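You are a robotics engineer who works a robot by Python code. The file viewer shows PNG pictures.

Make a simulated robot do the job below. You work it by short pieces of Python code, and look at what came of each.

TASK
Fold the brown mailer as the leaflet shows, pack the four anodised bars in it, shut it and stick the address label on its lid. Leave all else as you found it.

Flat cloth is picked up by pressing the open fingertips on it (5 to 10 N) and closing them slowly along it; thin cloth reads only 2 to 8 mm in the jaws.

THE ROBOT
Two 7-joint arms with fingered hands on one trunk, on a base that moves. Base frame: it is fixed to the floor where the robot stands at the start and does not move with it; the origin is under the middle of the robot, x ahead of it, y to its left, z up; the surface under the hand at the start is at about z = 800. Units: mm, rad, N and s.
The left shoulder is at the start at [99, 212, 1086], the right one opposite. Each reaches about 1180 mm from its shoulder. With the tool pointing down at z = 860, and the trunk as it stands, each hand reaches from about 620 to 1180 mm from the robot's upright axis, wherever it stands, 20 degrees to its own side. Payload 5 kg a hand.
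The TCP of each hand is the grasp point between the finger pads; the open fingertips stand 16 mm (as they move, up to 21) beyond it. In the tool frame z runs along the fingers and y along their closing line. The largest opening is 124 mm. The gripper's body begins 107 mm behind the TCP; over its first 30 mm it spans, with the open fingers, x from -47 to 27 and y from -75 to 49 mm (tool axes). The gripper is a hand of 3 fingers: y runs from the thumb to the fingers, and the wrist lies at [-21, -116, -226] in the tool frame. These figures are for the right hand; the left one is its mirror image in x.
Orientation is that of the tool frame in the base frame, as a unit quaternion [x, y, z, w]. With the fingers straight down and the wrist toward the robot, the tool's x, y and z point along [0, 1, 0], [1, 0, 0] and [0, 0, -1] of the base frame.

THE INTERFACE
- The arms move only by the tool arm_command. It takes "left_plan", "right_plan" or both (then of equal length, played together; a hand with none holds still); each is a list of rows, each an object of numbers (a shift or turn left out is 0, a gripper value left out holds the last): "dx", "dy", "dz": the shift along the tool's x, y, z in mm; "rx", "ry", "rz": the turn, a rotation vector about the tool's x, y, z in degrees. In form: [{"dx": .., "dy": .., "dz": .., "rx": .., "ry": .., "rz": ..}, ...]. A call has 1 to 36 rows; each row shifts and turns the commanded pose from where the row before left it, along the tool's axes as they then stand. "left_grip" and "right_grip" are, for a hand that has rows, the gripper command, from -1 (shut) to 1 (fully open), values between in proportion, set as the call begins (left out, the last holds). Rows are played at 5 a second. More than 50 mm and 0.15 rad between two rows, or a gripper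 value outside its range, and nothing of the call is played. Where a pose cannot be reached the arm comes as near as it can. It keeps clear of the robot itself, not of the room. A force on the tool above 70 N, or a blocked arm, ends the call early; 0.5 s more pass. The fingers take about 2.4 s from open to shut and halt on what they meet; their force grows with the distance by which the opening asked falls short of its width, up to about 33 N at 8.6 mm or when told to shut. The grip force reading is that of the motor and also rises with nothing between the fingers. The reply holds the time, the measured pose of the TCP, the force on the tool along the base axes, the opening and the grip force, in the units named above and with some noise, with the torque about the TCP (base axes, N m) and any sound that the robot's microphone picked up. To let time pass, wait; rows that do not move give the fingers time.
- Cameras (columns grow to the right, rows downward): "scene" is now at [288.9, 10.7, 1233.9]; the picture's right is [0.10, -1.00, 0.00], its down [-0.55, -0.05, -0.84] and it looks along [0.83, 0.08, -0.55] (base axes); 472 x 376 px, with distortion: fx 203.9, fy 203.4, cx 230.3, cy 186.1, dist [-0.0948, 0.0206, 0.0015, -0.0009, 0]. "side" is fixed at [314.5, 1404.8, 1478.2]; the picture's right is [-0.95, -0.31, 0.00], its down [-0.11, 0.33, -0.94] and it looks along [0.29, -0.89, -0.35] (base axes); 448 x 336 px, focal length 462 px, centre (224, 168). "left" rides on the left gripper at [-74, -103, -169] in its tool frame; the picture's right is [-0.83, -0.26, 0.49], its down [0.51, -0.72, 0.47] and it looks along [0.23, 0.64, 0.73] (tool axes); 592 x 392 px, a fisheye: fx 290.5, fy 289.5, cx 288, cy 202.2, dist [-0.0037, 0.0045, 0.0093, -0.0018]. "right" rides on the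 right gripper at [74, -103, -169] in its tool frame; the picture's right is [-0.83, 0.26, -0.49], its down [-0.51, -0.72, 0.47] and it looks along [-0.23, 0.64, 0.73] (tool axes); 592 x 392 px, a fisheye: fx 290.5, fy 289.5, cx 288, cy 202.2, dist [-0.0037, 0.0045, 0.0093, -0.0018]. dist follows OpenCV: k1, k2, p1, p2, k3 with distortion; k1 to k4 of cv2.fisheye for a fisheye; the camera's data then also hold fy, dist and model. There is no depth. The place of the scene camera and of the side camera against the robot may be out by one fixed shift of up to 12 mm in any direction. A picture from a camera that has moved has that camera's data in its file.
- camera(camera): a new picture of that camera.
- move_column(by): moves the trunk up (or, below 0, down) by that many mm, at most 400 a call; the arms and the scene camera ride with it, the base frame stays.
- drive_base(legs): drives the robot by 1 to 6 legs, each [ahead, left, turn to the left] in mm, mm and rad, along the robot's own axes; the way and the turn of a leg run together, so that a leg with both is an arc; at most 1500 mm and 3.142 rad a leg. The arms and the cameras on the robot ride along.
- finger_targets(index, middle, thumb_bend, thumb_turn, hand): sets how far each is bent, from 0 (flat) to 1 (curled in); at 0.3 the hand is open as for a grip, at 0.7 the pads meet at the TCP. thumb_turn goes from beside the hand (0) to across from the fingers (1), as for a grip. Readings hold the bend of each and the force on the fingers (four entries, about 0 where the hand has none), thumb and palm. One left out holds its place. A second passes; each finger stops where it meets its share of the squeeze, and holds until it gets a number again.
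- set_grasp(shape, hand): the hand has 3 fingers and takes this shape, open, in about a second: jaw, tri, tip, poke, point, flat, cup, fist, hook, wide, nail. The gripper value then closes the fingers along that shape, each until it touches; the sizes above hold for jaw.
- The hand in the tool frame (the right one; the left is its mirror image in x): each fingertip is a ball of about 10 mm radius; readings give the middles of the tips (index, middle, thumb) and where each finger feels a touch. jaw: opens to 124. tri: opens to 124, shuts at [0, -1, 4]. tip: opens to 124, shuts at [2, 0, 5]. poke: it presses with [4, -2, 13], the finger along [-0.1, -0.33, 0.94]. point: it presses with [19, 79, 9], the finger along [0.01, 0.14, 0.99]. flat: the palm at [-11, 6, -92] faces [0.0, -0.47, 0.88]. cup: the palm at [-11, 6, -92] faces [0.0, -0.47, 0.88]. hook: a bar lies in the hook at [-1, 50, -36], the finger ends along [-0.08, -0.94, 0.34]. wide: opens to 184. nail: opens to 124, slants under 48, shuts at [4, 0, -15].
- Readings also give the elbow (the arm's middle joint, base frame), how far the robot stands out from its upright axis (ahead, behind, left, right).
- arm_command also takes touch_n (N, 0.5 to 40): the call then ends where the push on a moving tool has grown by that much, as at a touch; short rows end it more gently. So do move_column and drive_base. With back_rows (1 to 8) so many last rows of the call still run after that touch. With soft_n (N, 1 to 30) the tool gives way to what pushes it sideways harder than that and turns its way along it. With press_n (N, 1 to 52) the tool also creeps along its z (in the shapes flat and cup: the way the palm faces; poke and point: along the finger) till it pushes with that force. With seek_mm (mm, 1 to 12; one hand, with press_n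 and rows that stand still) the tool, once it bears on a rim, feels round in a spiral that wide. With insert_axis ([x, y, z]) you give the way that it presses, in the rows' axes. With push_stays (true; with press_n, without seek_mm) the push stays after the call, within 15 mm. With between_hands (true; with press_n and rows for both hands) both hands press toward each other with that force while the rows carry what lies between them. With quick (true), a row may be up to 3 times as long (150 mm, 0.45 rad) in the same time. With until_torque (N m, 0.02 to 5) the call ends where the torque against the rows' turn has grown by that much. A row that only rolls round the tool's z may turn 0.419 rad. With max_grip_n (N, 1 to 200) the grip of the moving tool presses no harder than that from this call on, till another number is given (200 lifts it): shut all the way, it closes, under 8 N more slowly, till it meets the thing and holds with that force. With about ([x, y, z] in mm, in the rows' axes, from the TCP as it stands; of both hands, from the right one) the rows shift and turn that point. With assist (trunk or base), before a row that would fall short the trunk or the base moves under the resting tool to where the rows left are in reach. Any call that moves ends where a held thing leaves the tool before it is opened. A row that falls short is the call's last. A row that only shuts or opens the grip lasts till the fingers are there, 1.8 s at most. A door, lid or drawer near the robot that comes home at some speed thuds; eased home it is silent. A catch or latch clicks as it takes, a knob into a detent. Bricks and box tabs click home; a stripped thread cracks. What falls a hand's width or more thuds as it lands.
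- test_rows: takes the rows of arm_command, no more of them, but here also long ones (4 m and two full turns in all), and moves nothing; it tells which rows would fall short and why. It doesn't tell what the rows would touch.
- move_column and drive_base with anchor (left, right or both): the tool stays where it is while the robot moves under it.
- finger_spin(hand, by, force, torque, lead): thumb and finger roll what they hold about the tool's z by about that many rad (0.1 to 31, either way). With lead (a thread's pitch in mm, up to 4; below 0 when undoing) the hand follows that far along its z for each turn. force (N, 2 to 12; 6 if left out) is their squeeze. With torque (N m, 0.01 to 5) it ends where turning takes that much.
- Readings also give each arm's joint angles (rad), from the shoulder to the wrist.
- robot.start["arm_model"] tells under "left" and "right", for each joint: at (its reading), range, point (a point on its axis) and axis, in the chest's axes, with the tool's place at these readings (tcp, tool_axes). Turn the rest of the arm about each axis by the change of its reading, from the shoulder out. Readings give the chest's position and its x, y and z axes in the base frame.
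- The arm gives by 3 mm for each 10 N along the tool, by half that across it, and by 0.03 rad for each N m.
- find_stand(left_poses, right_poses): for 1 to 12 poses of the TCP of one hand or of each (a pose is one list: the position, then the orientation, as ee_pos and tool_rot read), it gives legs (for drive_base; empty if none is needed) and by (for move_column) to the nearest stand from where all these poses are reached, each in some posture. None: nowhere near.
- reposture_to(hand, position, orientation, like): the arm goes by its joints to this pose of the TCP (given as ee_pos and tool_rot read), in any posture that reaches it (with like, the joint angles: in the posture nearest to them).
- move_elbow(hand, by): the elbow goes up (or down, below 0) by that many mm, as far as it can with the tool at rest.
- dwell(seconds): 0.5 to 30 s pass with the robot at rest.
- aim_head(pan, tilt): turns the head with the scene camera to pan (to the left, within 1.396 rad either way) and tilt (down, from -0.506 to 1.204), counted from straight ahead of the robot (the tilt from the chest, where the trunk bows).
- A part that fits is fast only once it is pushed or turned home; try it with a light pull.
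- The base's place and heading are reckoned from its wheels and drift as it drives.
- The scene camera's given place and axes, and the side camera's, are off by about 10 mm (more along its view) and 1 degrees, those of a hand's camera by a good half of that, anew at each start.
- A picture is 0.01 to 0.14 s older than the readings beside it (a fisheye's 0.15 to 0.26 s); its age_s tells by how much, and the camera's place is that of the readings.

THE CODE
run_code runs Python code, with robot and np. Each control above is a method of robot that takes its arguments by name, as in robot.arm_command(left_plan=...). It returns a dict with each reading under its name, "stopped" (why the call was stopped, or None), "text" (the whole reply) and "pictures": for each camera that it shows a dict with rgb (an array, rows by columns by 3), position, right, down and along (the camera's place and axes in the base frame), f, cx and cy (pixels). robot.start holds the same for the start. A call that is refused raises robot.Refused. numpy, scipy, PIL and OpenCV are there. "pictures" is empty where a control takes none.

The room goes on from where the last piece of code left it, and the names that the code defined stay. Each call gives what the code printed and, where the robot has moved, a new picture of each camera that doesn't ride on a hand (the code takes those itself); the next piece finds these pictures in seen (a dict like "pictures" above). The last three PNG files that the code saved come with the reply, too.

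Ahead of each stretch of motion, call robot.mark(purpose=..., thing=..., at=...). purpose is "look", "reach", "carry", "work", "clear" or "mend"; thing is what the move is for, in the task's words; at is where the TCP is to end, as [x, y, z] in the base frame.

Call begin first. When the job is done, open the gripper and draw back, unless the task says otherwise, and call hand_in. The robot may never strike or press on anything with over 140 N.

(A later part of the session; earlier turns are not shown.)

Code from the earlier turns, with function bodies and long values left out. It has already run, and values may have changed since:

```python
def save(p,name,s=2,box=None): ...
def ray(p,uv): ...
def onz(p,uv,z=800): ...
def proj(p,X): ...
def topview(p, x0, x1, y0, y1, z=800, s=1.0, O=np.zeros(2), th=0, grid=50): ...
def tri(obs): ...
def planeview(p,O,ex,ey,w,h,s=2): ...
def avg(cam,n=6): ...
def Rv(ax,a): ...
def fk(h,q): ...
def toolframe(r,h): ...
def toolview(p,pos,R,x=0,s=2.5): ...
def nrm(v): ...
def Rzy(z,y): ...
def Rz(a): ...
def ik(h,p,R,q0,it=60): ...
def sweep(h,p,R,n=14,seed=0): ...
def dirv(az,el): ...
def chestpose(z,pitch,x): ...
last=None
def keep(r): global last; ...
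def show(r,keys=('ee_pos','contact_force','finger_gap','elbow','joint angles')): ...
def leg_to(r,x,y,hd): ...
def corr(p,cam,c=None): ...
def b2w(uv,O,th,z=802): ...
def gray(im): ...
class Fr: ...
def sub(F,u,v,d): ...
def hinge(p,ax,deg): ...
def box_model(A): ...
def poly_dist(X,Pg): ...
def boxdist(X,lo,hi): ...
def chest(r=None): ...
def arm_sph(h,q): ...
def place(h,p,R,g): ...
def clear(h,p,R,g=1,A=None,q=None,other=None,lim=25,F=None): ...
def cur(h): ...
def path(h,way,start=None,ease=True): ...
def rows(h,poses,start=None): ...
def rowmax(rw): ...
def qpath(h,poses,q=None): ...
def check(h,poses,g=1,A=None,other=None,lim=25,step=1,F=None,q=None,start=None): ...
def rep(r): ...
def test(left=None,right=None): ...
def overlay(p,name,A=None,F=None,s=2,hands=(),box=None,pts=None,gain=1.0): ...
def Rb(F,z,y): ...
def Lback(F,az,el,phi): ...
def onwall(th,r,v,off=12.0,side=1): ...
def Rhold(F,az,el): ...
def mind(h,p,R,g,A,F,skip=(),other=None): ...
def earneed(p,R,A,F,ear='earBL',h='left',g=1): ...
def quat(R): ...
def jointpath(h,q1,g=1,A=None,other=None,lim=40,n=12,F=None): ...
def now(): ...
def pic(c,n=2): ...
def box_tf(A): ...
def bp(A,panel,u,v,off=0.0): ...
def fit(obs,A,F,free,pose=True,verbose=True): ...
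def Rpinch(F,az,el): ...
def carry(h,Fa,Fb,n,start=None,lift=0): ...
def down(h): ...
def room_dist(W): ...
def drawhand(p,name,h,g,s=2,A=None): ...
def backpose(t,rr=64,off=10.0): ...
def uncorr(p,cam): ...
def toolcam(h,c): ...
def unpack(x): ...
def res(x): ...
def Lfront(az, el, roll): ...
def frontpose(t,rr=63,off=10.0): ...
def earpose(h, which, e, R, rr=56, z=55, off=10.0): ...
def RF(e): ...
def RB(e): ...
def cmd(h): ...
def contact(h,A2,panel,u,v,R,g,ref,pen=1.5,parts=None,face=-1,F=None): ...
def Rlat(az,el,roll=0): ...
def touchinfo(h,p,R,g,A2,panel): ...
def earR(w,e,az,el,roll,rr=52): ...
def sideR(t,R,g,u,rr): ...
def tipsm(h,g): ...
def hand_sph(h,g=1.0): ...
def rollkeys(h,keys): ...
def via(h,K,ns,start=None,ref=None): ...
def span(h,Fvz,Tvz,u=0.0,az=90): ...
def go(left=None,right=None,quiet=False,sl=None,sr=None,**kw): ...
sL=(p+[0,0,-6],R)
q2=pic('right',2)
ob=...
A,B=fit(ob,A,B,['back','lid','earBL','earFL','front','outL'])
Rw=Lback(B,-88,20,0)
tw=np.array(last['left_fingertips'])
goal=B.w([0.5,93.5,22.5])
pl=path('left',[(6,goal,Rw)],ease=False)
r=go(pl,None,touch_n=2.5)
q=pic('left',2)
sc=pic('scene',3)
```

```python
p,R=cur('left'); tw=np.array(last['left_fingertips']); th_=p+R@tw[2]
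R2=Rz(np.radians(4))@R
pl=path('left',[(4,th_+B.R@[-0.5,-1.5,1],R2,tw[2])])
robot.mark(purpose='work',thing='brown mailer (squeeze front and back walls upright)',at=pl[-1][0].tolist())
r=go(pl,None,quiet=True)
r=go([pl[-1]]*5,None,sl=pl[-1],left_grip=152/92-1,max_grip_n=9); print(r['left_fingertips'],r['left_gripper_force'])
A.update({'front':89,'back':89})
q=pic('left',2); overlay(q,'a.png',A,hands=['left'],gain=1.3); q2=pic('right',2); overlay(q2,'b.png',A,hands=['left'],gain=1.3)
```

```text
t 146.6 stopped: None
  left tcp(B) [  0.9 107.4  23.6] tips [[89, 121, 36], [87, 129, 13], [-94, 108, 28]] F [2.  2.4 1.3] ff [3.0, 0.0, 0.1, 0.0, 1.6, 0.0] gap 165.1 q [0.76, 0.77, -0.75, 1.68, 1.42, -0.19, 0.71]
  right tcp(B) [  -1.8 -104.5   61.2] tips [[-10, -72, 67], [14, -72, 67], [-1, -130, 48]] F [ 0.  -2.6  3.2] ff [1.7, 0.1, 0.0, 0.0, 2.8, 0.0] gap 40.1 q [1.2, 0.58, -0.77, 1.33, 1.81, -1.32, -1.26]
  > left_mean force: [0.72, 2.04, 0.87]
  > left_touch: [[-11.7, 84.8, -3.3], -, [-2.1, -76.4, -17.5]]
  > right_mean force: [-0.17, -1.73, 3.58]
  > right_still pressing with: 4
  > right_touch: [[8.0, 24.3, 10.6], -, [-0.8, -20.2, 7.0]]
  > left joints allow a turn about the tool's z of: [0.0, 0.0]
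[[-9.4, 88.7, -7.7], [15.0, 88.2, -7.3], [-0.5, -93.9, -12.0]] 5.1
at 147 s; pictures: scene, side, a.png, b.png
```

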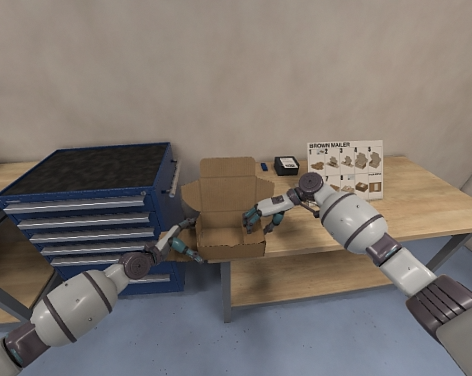

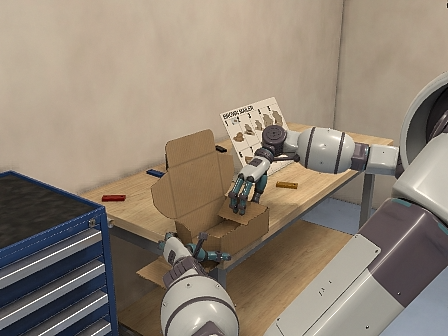

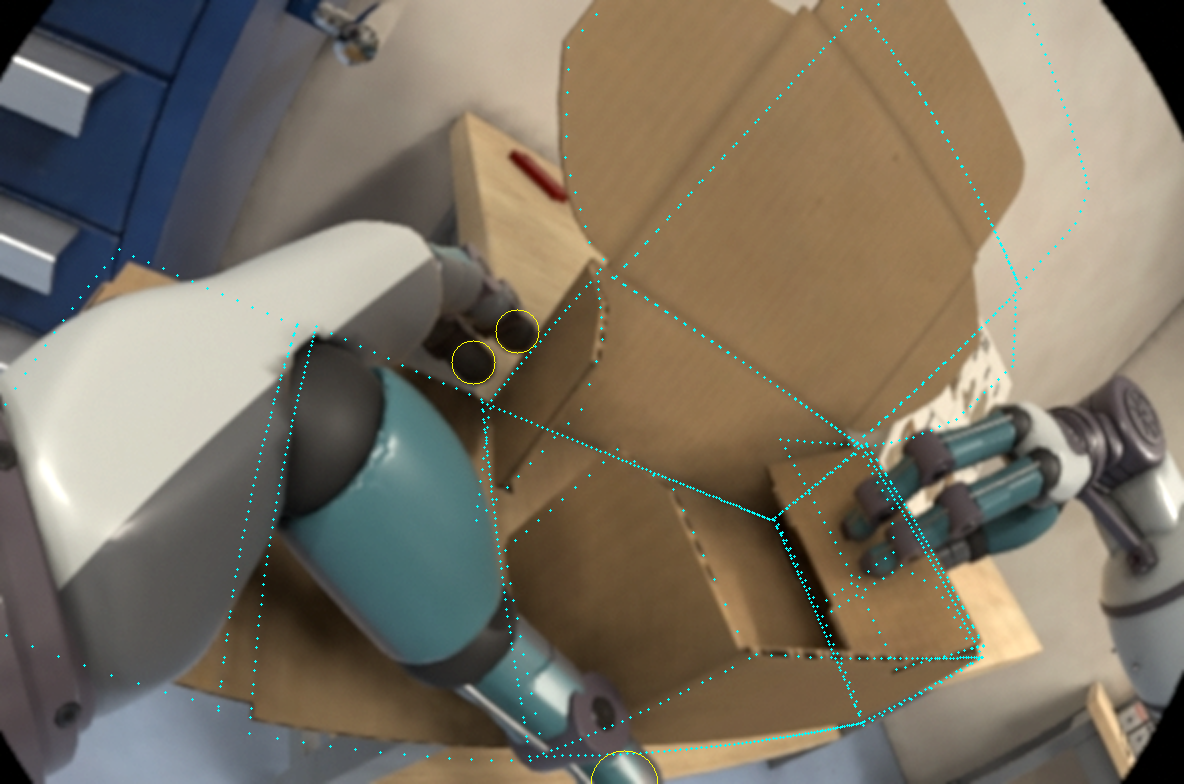

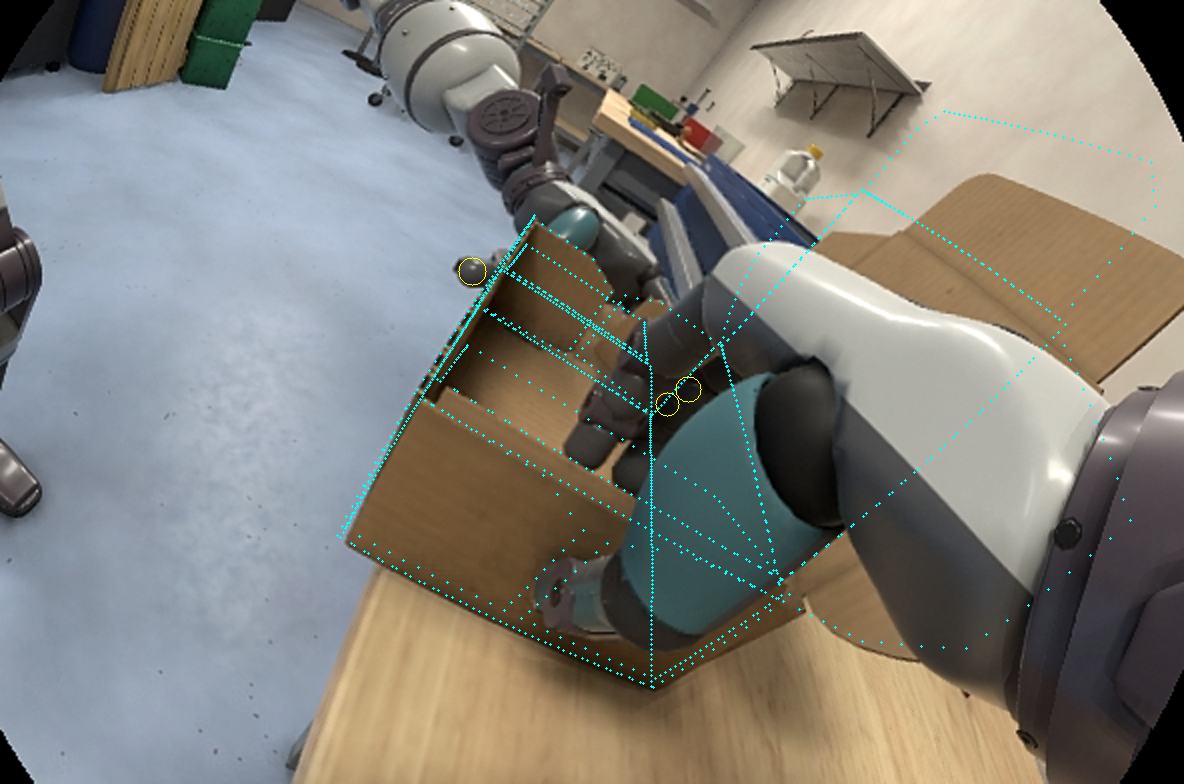

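```python
p,R=pl[-1]; th_=p+R@tw[2]; R2=Rz(np.radians(-8))@R
robot.mark(purpose='mend',thing='brown mailer (squeeze front and back walls upright)',at=p.tolist())
pl2=path('left',[(2,th_+B.R@[0.5,0,1],R,tw[2]),(5,th_+B.R@[-0.5,0,2],R2,tw[2])],start=pl[-1])
print(np.round(B.l(tw@R2.T+pl2[-1][0]),1))
r=go(pl2,None,sl=pl[-1],left_grip=1)
r=go([pl2[-1]]*5,None,sl=pl2[-1],left_grip=152/92-1,max_grip_n=10); print(r['left_fingertips'],r['left_gripper_force']); cL_=pl2[-1]
q=pic('left',2); overlay(q,'a.png',A,hands=['left'],gain=1.3); q2=pic('right',2); overlay(q2,'b.png',A,hands=['left'],gain=1.3)
```

```text
[[ 100.2  101.    42. ]
 [ 101.8  108.4   19.5]
 [-104.1  112.6   30.8]]
t 149.6 stopped: None
  left tcp(B) [-0.3 91.4 24.5] tips [[101, 103, 41], [102, 110, 17], [-104, 114, 31]] F [ 0.1  1.2 -1. ] ff [0.0, 0.1, 0.1, 0.0, 1.6, 0.1] gap 183.9 q [0.78, 0.72, -0.7, 1.61, 1.82, -0.36, 0.26]
  right tcp(B) [  -1.1 -104.9   60.2] tips [[-10, -73, 66], [15, -72, 66], [-1, -130, 47]] F [-0.5 -0.6  2.9] ff [2.5, 0.1, 0.0, 0.0, 1.6, 0.0] gap 40.1 q [1.2, 0.58, -0.77, 1.33, 1.81, -1.32, -1.26]
  > left_touch: [-, -, [-3.5, -74.7, -23.4]]
  > right_still pressing with: 4
  > right_touch: [[8.6, 24.8, 9.2], -, [-0.1, -19.2, 7.0]]
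  > left joints allow a turn about the tool's z of: [2.967, 0.0]
t 150.7 stopped: None
  left tcp(B) [-0.5 91.9 25. ] tips [[101, 103, 41], [93, 102, 14], [-95, 106, 27]] F [-0.1  3.   0.7] ff [0.1, 1.0, 0.0, 0.0, 4.0, 0.0] gap 171.5 q [0.78, 0.72, -0.7, 1.61, 1.82, -0.37, 0.26]
  right tcp(B) [  -1.  -105.5   59.3] tips [[-10, -73, 65], [15, -73, 65], [0, -132, 46]] F [ 0.8 -3.   3.2] ff [1.2, 0.0, 0.0, 0.0, 3.1, 0.0] gap 40.2 q [1.2, 0.58, -0.77, 1.32, 1.81, -1.32, -1.26]
  > left_mean force: [0.28, 3.22, 0.58]
  > left_touch: [-, [14.1, 83.0, -8.3], [-2.4, -71.3, -20.6]]
  > right_mean force: [-0.96, -2.19, 3.11]
  > right_still pressing with: 4
  > right_touch: [[8.7, 24.9, 10.0], -, [-1.0, -19.3, 6.8]]
  > left joints allow a turn about the tool's z of: [2.967, 0.0]
[[-8.9, 101.4, -19.5], [15.3, 93.0, -8.8], [0.5, -95.1, -10.7]] 0.1
at 151 s; pictures: scene, side, a.png, b.png
```

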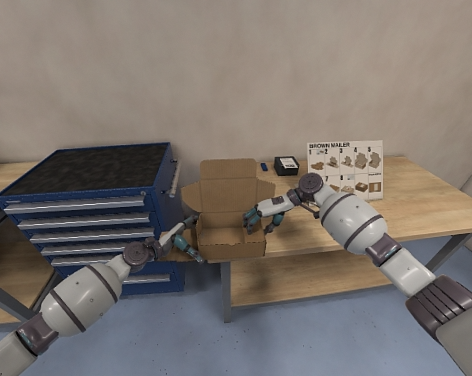

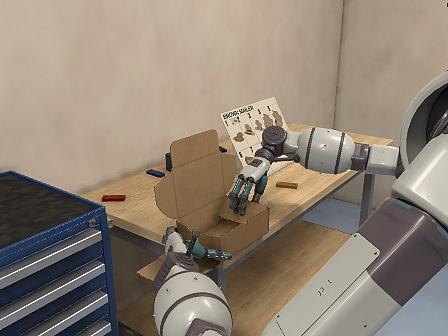

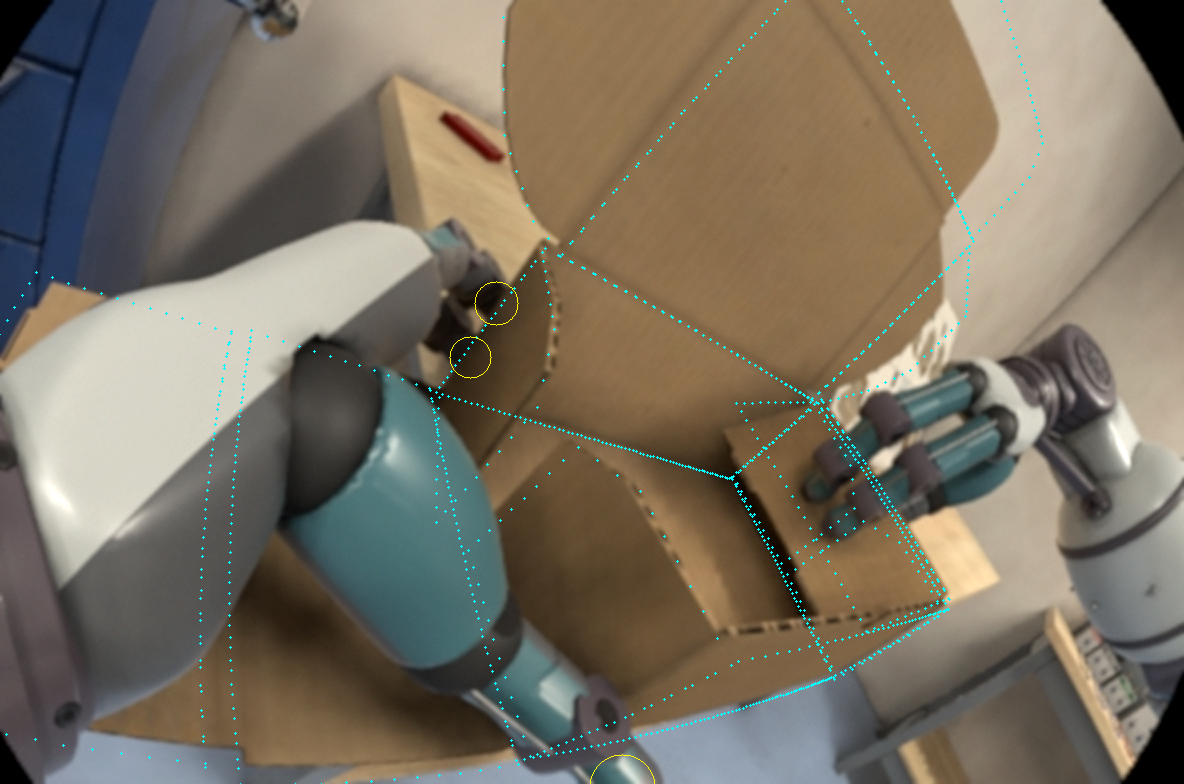

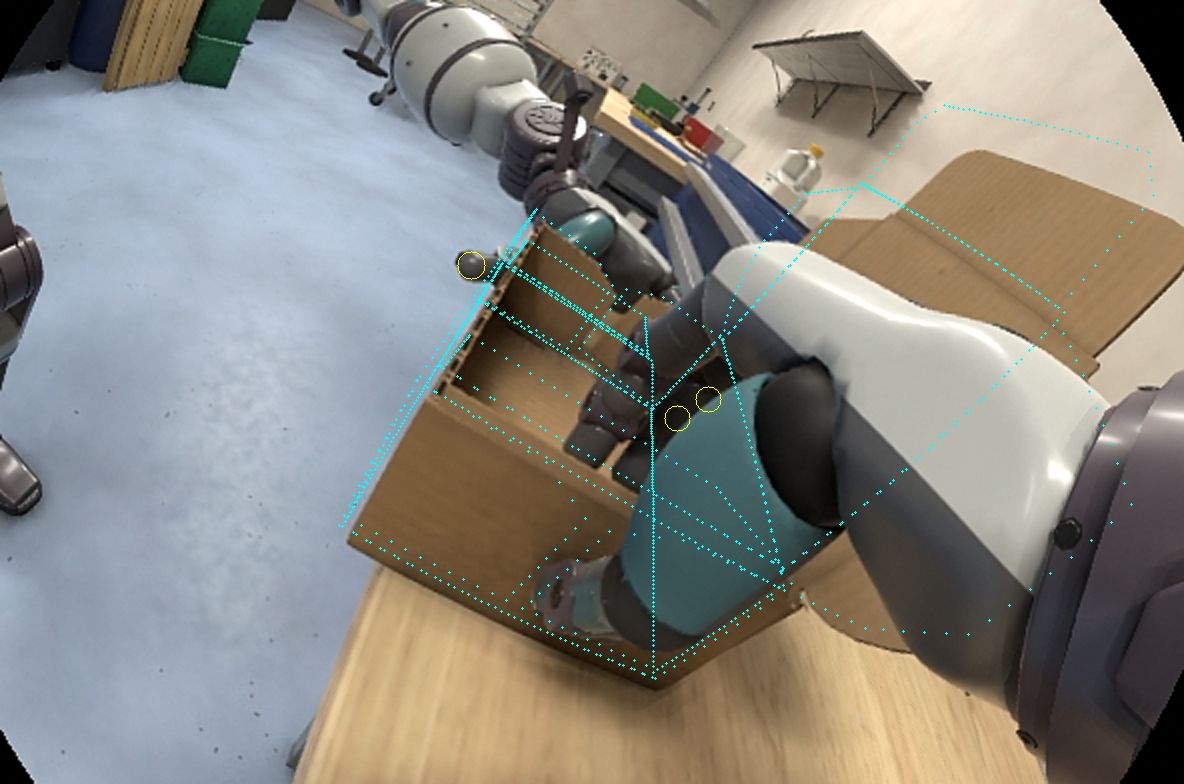

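```python
print(last['left_bend'])
r=keep(robot.finger_targets(index=0.25,hand='left')); rep(r); print(r['left_fingertips'],r['left_bend'])
B=sub(B,3,-5,0)
q=pic('left',2); overlay(q,'a.png',A,hands=['left'],gain=1.3); q2=pic('right',2); overlay(q2,'b.png',A,hands=['left'],gain=1.3)
```

```text
[0.15, 0.21, 0.03, 1.0]
t 151.6 stopped: None
  left tcp(B) [-1.2 92.5 25.2] tips [[98, 101, 42], [92, 103, 14], [-94, 104, 28]] F [-1.8  5.1  0.8] ff [1.7, 0.5, 0.0, 0.0, 3.8, 0.0] gap 178.3 q [0.78, 0.72, -0.7, 1.61, 1.82, -0.36, 0.26]
  right tcp(B) [  -1.  -105.4   58.8] tips [[-10, -73, 64], [15, -72, 65], [0, -132, 45]] F [-0.2 -3.7  4.2] ff [1.2, 0.0, 0.0, 0.0, 3.5, 0.1] gap 40.2 q [1.2, 0.58, -0.77, 1.32, 1.81, -1.32, -1.26]
  > left_mean force: [0.23, 3.76, 0.4]
  > left_touch: [[-14.7, 88.0, -28.8], [14.0, 84.6, -9.8], [-1.9, -70.7, -20.7]]
  > right_mean force: [-1.23, -3.05, 2.87]
  > right_still pressing with: 4
  > right_touch: [[8.2, 25.2, 9.7], -, [-0.7, -20.2, 7.0]]
[[-11.1, 98.8, -16.5], [15.3, 93.0, -8.8], [-0.6, -93.1, -9.4]] [0.16, 0.21, 0.03, 1.0]
at 152 s; pictures: scene, side, a.png, b.png
```

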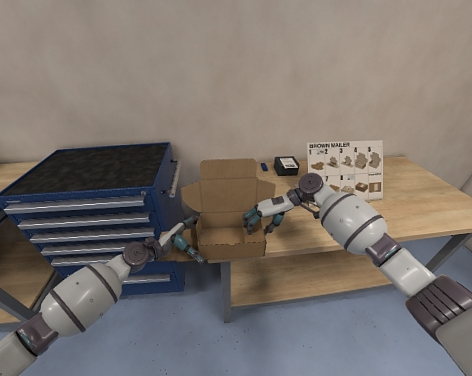

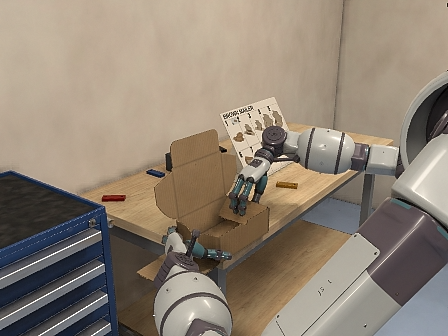

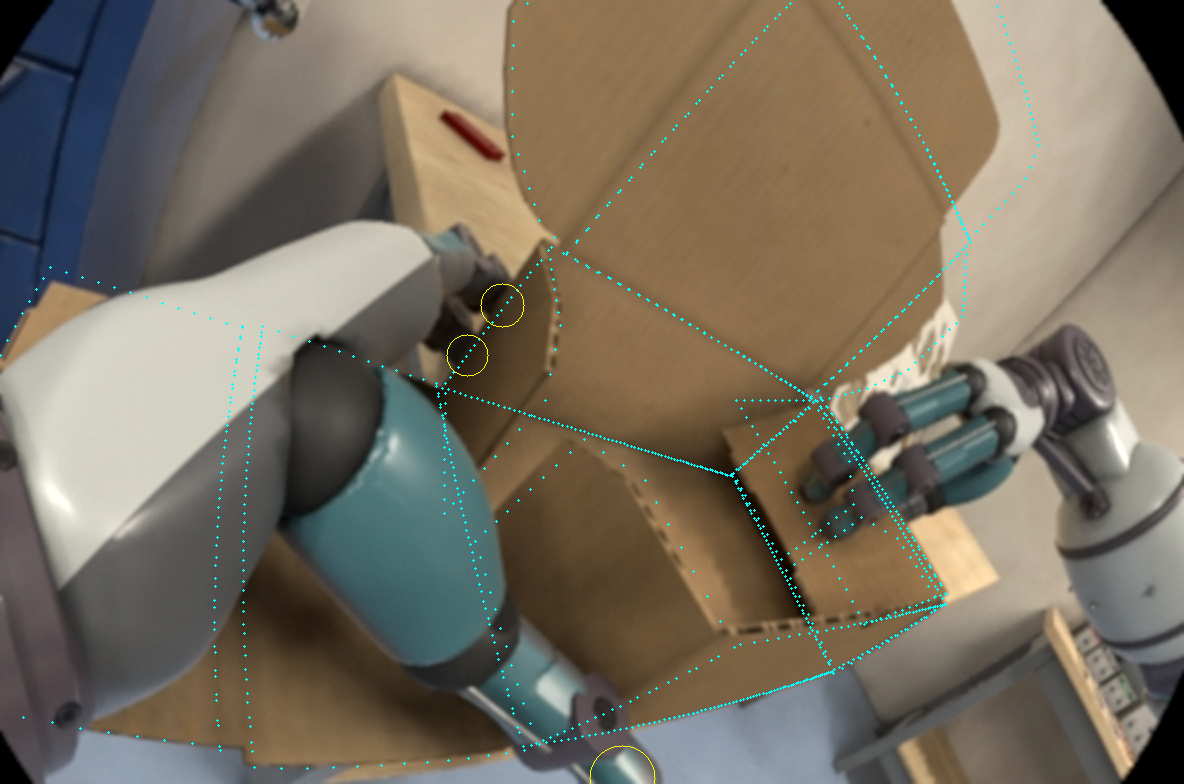

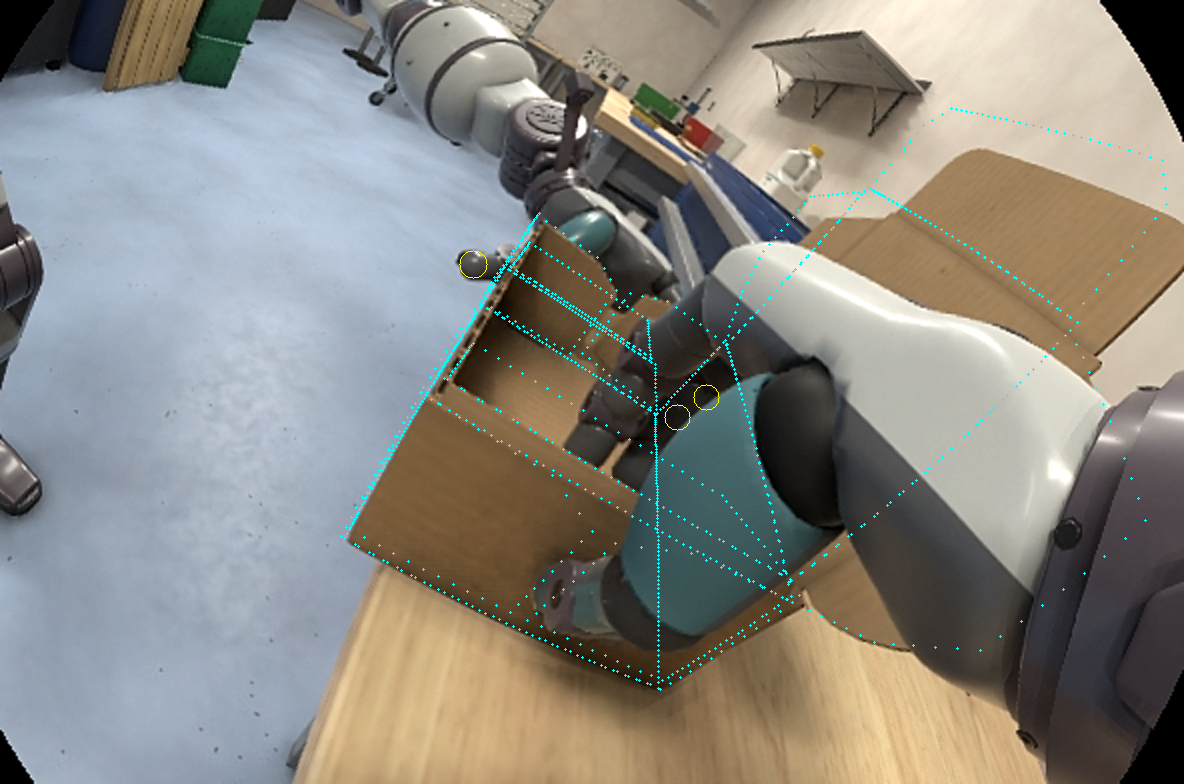

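```python
p,R=cL_; pl=[(p+B.R@[-0.6*(i+1)/2,0.4*min(i+1,5),0],R) for i in range(7)]
r=go(pl,None,sl=cL_,left_grip=-1,max_grip_n=16); cL_=pl[-1]; print(r['left_fingertips'],r['left_bend'],r['left_gripper_force'])
q=pic('left',2); overlay(q,'a.png',A,hands=['left'],gain=1.3); q2=pic('right',2); overlay(q2,'b.png',A,hands=['left'],gain=1.3)
```

```text
t 153.6 stopped: None
  left tcp(B) [-5.  99.  26.2] tips [[85, 103, 38], [85, 107, 16], [-91, 107, 27]] F [2.6 3.4 2.3] ff [4.8, 4.9, 0.0, 0.0, 6.4, 0.1] gap 161.2 q [0.77, 0.73, -0.7, 1.62, 1.81, -0.35, 0.27]
  right tcp(B) [  -4.2 -102.7   56.6] tips [[-13, -70, 62], [12, -70, 63], [-5, -128, 43]] F [-0.1 -2.4  2.8] ff [1.3, 0.1, 0.1, 0.0, 2.9, 0.1] gap 40.2 q [1.2, 0.57, -0.77, 1.32, 1.81, -1.32, -1.27]
  > left_touch: [[-11.2, 80.9, -25.7], [15.0, 80.9, -5.6], [0.5, -73.1, -16.3]]
  > right_still pressing with: 4
  > right_touch: [[8.5, 25.3, 8.6], -, [0.6, -20.2, 7.2]]
  > left joints allow a turn about the tool's z of: [2.967, 0.0]
[[-8.0, 89.7, -9.8], [14.2, 89.2, -6.3], [-0.3, -86.2, -5.7]] [0.22, 0.23, 0.01, 1.0] 14.7
at 154 s; pictures: scene, side, a.png, b.png
```

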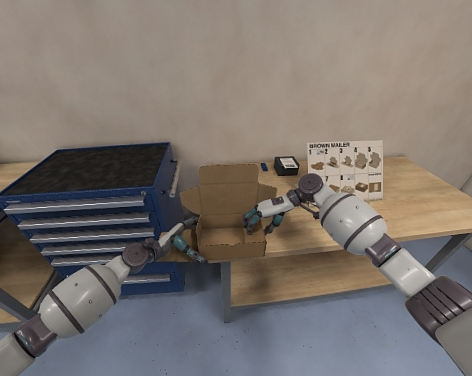

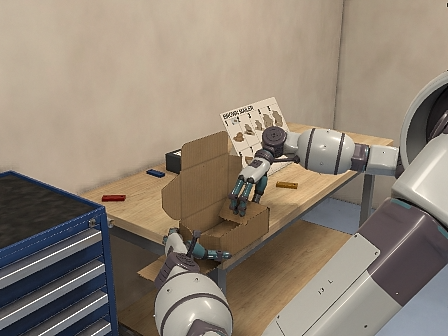

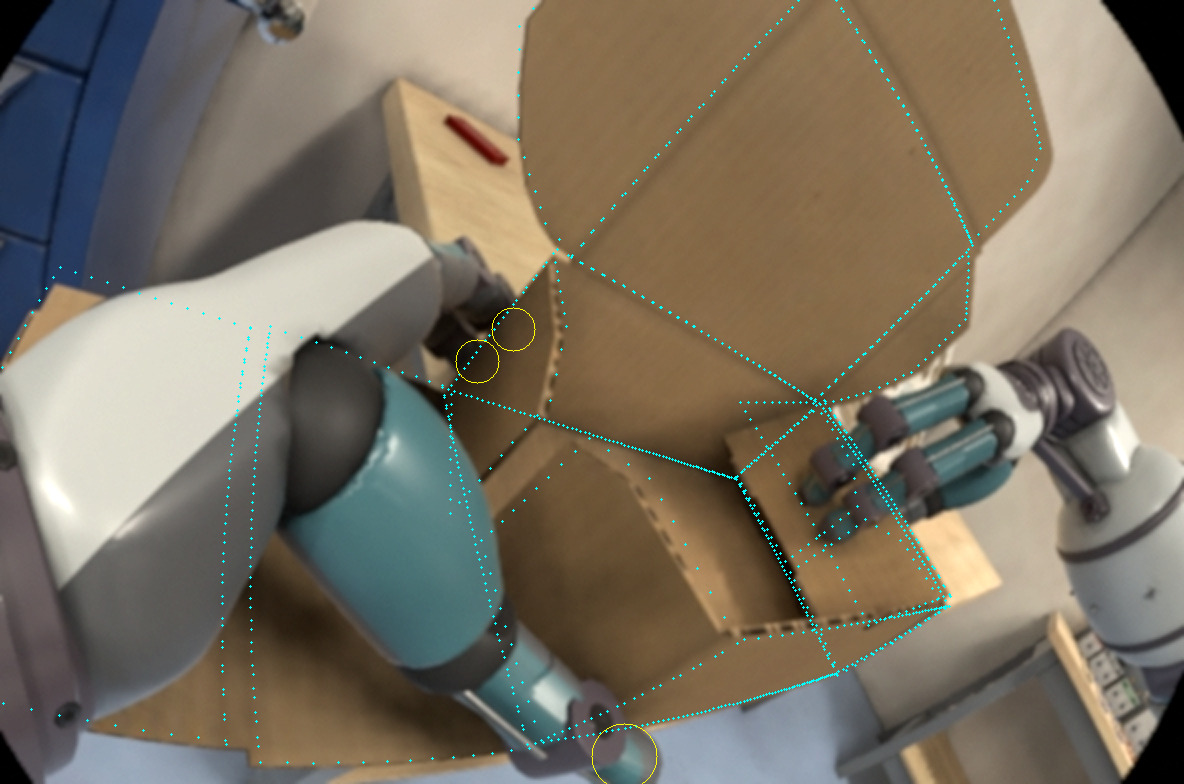

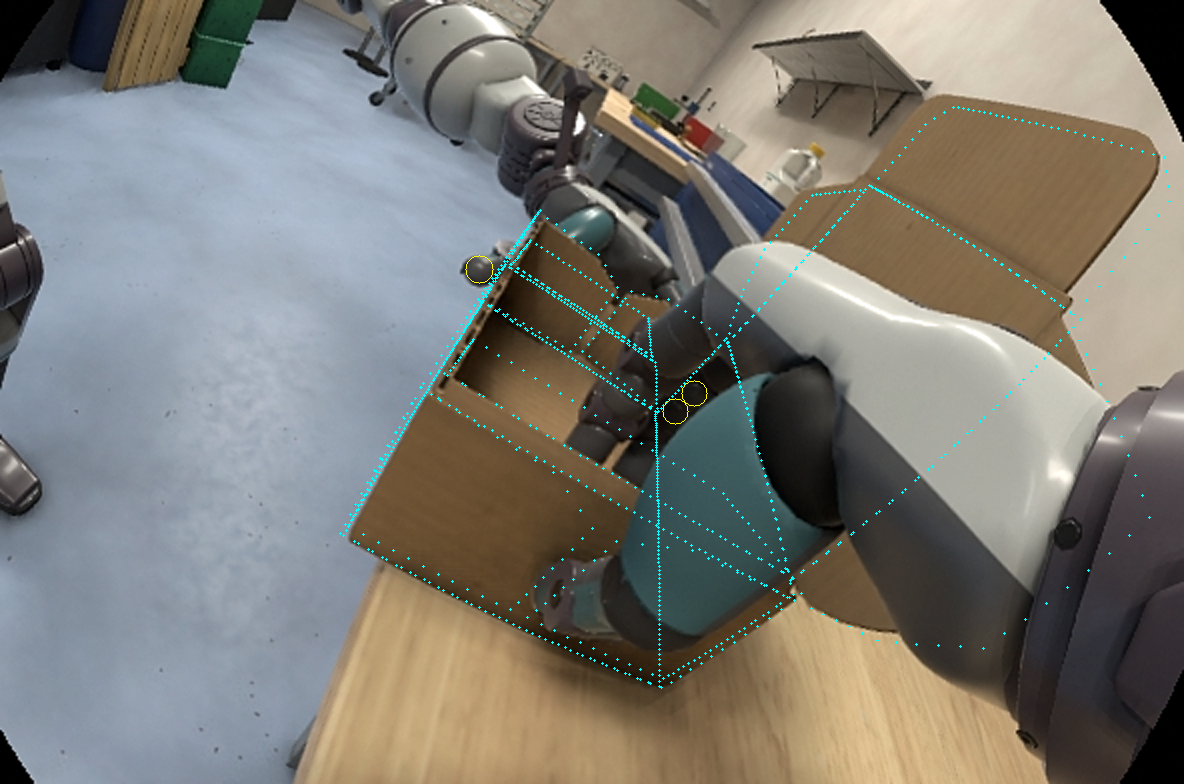

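```python
rep(last)
ps=pic('scene'); pl=pic('left'); pr=pic('right')
A['inR']=135
overlay(ps,'s.png',None,s=3,hands=('left','right'),box=(120,90,360,330))
overlay(pr,'r.png',None,s=2)
overlay(pl,'l.png',None,s=2)
```

```text
t 153.6 stopped: None
  left tcp(B) [-5.  99.  26.2] tips [[85, 103, 38], [85, 107, 16], [-91, 107, 27]] F [2.6 3.4 2.3] ff [4.8, 4.9, 0.0, 0.0, 6.4, 0.1] gap 161.2 q [0.77, 0.73, -0.7, 1.62, 1.81, -0.35, 0.27]
  right tcp(B) [  -4.2 -102.7   56.6] tips [[-13, -70, 62], [12, -70, 63], [-5, -128, 43]] F [-0.1 -2.4  2.8] ff [1.3, 0.1, 0.1, 0.0, 2.9, 0.1] gap 40.2 q [1.2, 0.57, -0.77, 1.32, 1.81, -1.32, -1.27]
  > left_touch: [[-11.2, 80.9, -25.7], [15.0, 80.9, -5.6], [0.5, -73.1, -16.3]]
  > right_still pressing with: 4
  > right_touch: [[8.5, 25.3, 8.6], -, [0.6, -20.2, 7.2]]
  > left joints allow a turn about the tool's z of: [2.967, 0.0]
at 154 s; pictures: s.png, r.png, l.png
```

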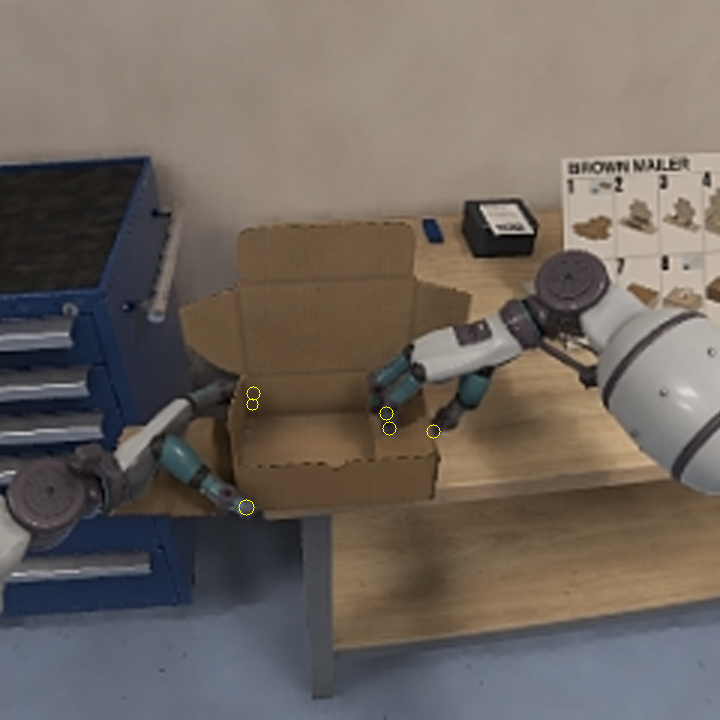

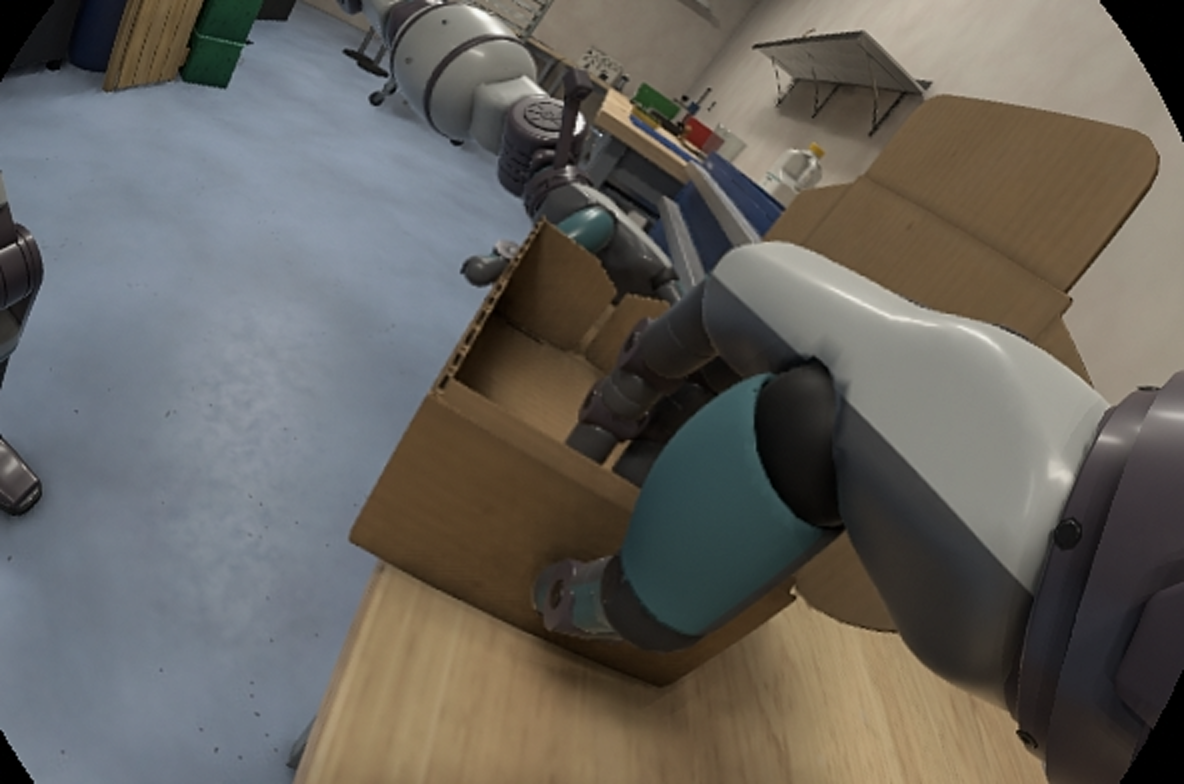

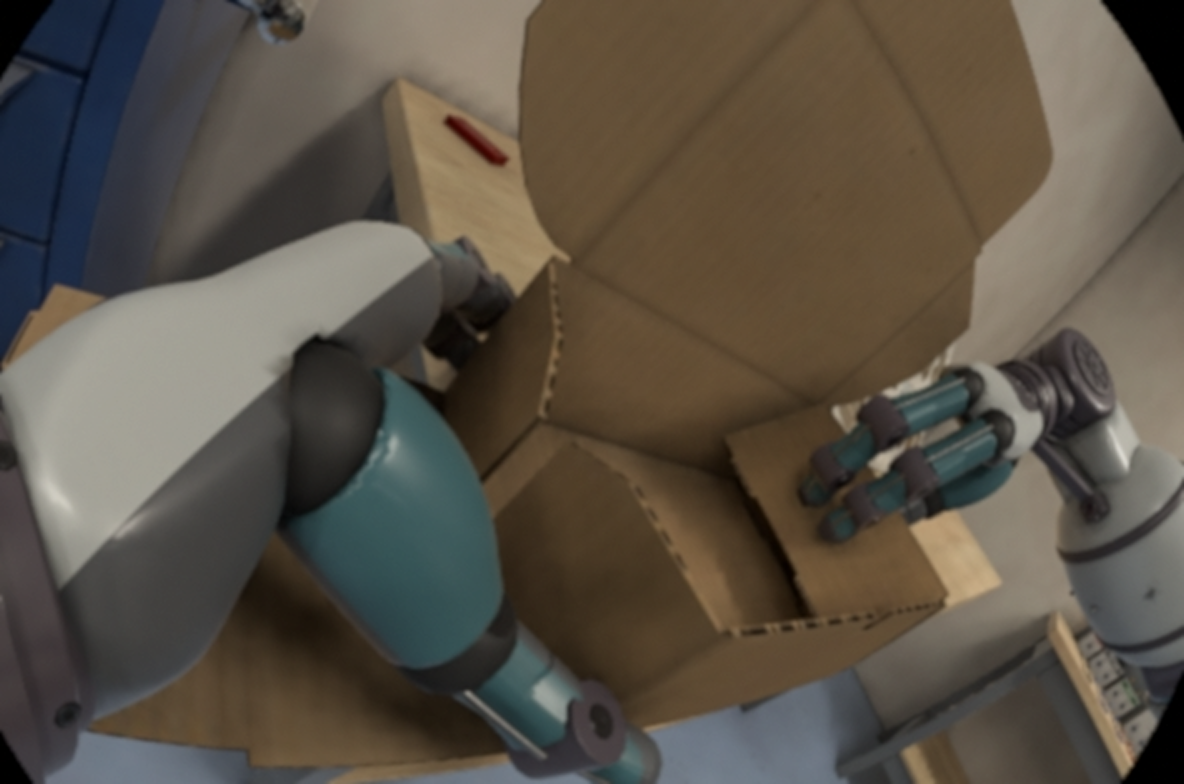

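```python
p1,R1,g1=span('right',(-69,40),(-131.5,36),u=-3)
print(B.l(p1),g1)
P=path('right',[(6,p1,R1)])
check('right',P,42/124,{**A,'inR':147},lim=3)
robot.mark(purpose='work',thing='right side wall of the mailer',at=p1.tolist())
r=go(right=P,touch_n=14)
pl=pic('left'); overlay(pl,'l.png',None,s=2)
```

```text
[  -5.         -100.04481978   42.62254271] 42.12786919575023
right 6 rows, max (np.float64(3.4), np.float64(0.065))
   0 ['earFR:thb_tip:1', 'outR:thb_tip:-2']  
   1 ['earFR:thb_tip:1', 'outR:thb_tip:-2']  
   2 ['earFR:thb_tip:2', 'outR:thb_tip:-1', 'inR:mid_tip:3']  
   3 ['earFR:thb_tip:3', 'outR:thb_tip:-0', 'inR:mid_tip:0']  
   4 ['outR:thb_tip:0', 'inR:mid_tip:-2']  
   5 ['outR:thb_tip:0', 'inR:idx_tip:-3']  
   q end [ 1.28  0.58 -0.9   1.4   1.59 -1.33 -1.1 ] elbow [-330. -503.  234.]
t 155.2 stopped: None
  left tcp(B) [-5.2 98.9 26.3] tips [[84, 104, 38], [83, 108, 15], [-91, 106, 28]] F [1.2 2.3 2.6] ff [7.2, 6.3, 0.0, 0.1, 11.1, 0.0] gap 159.4 q [0.77, 0.73, -0.71, 1.62, 1.81, -0.34, 0.28]
  right tcp(B) [ -4.4 -96.5  43.2] tips [[-13, -64, 40], [12, -63, 40], [-4, -126, 37]] F [-0.8 -2.3  3.6] ff [1.1, 0.0, 0.0, 0.0, 3.3, 0.0] gap 40.7 q [1.27, 0.58, -0.89, 1.4, 1.58, -1.33, -1.09]
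  > left_touch: [[-11.4, 80.5, -24.6], [15.3, 81.5, -5.9], [1.2, -73.4, -17.7]]
  > right_touch: [[7.7, 25.2, 9.9], -, [-0.1, -20.7, 5.8]]
  > right joints allow a turn about the tool's z of: [2.618, -2.094]
at 155 s; pictures: scene, side, l.png
```

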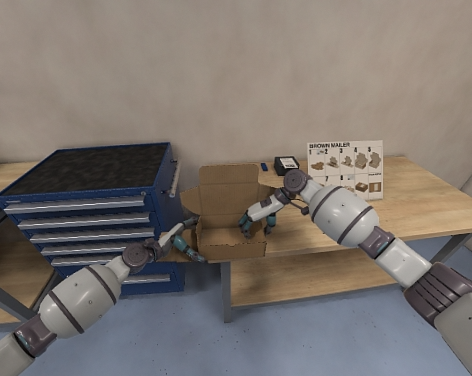

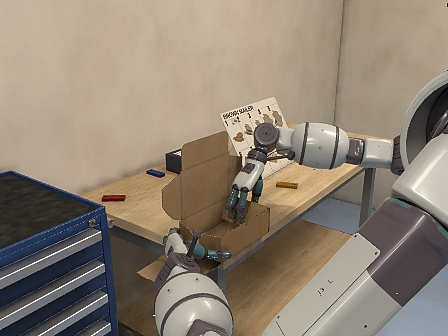

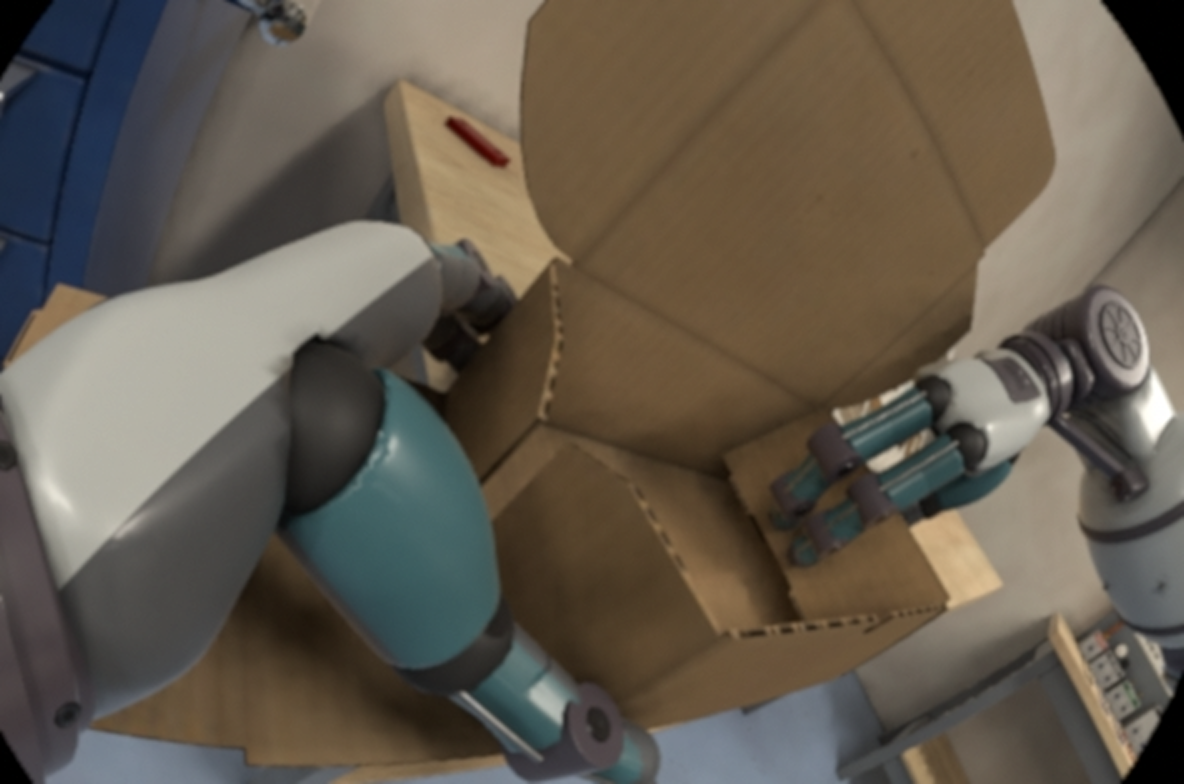

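```python
pc,Rc=cur('right')
p2,R2,g2=span('right',(-98.5,27),(-129,27),u=-3)
print(B.l(p2),g2)
P=path('right',[(4,p2,R2)])+[(p2,R2)]*3
robot.mark(purpose='work',thing='right side wall of the mailer',at=p2.tolist())
r=go(right=P,right_grip=-1,max_grip_n=20)
cR_=(p2,R2)
pl=pic('left'); overlay(pl,'l.png',None,s=2)
pr=pic('right'); overlay(pr,'r.png',None,s=2)
```

```text
[  -5.   -113.25   31.6 ] 10.0
t 156.9 stopped: None
  left tcp(B) [-5.4 99.1 26.5] tips [[85, 103, 38], [83, 108, 15], [-91, 107, 28]] F [1.3 3.1 2.2] ff [6.5, 7.4, 0.1, 0.0, 10.4, 0.0] gap 159.0 q [0.77, 0.73, -0.7, 1.62, 1.81, -0.35, 0.27]
  right tcp(B) [  -4.8 -114.5   32.1] tips [[-12, -99, 28], [11, -96, 29], [-5, -125, 31]] F [-0.9 -5.5  6.8] ff [7.3, 0.8, 0.0, 0.0, 14.3, 0.1] gap 19.8 q [1.28, 0.59, -0.92, 1.39, 1.54, -1.34, -1.09]
  > left_mean force: [3.1, 2.75, 1.9]
  > left_touch: [[-10.7, 80.0, -25.3], [15.0, 81.0, -5.3], [0.9, -74.0, -16.0]]
  > right_mean force: [-2.0, -5.14, 5.49]
  > right_touch: [[7.7, 10.1, 4.0], [-15.8, 9.3, 3.8], [-0.2, -2.4, 0.9]]
  > right joints allow a turn about the tool's z of: [2.618, -2.094]
at 157 s; pictures: scene, side, l.png, r.png
```

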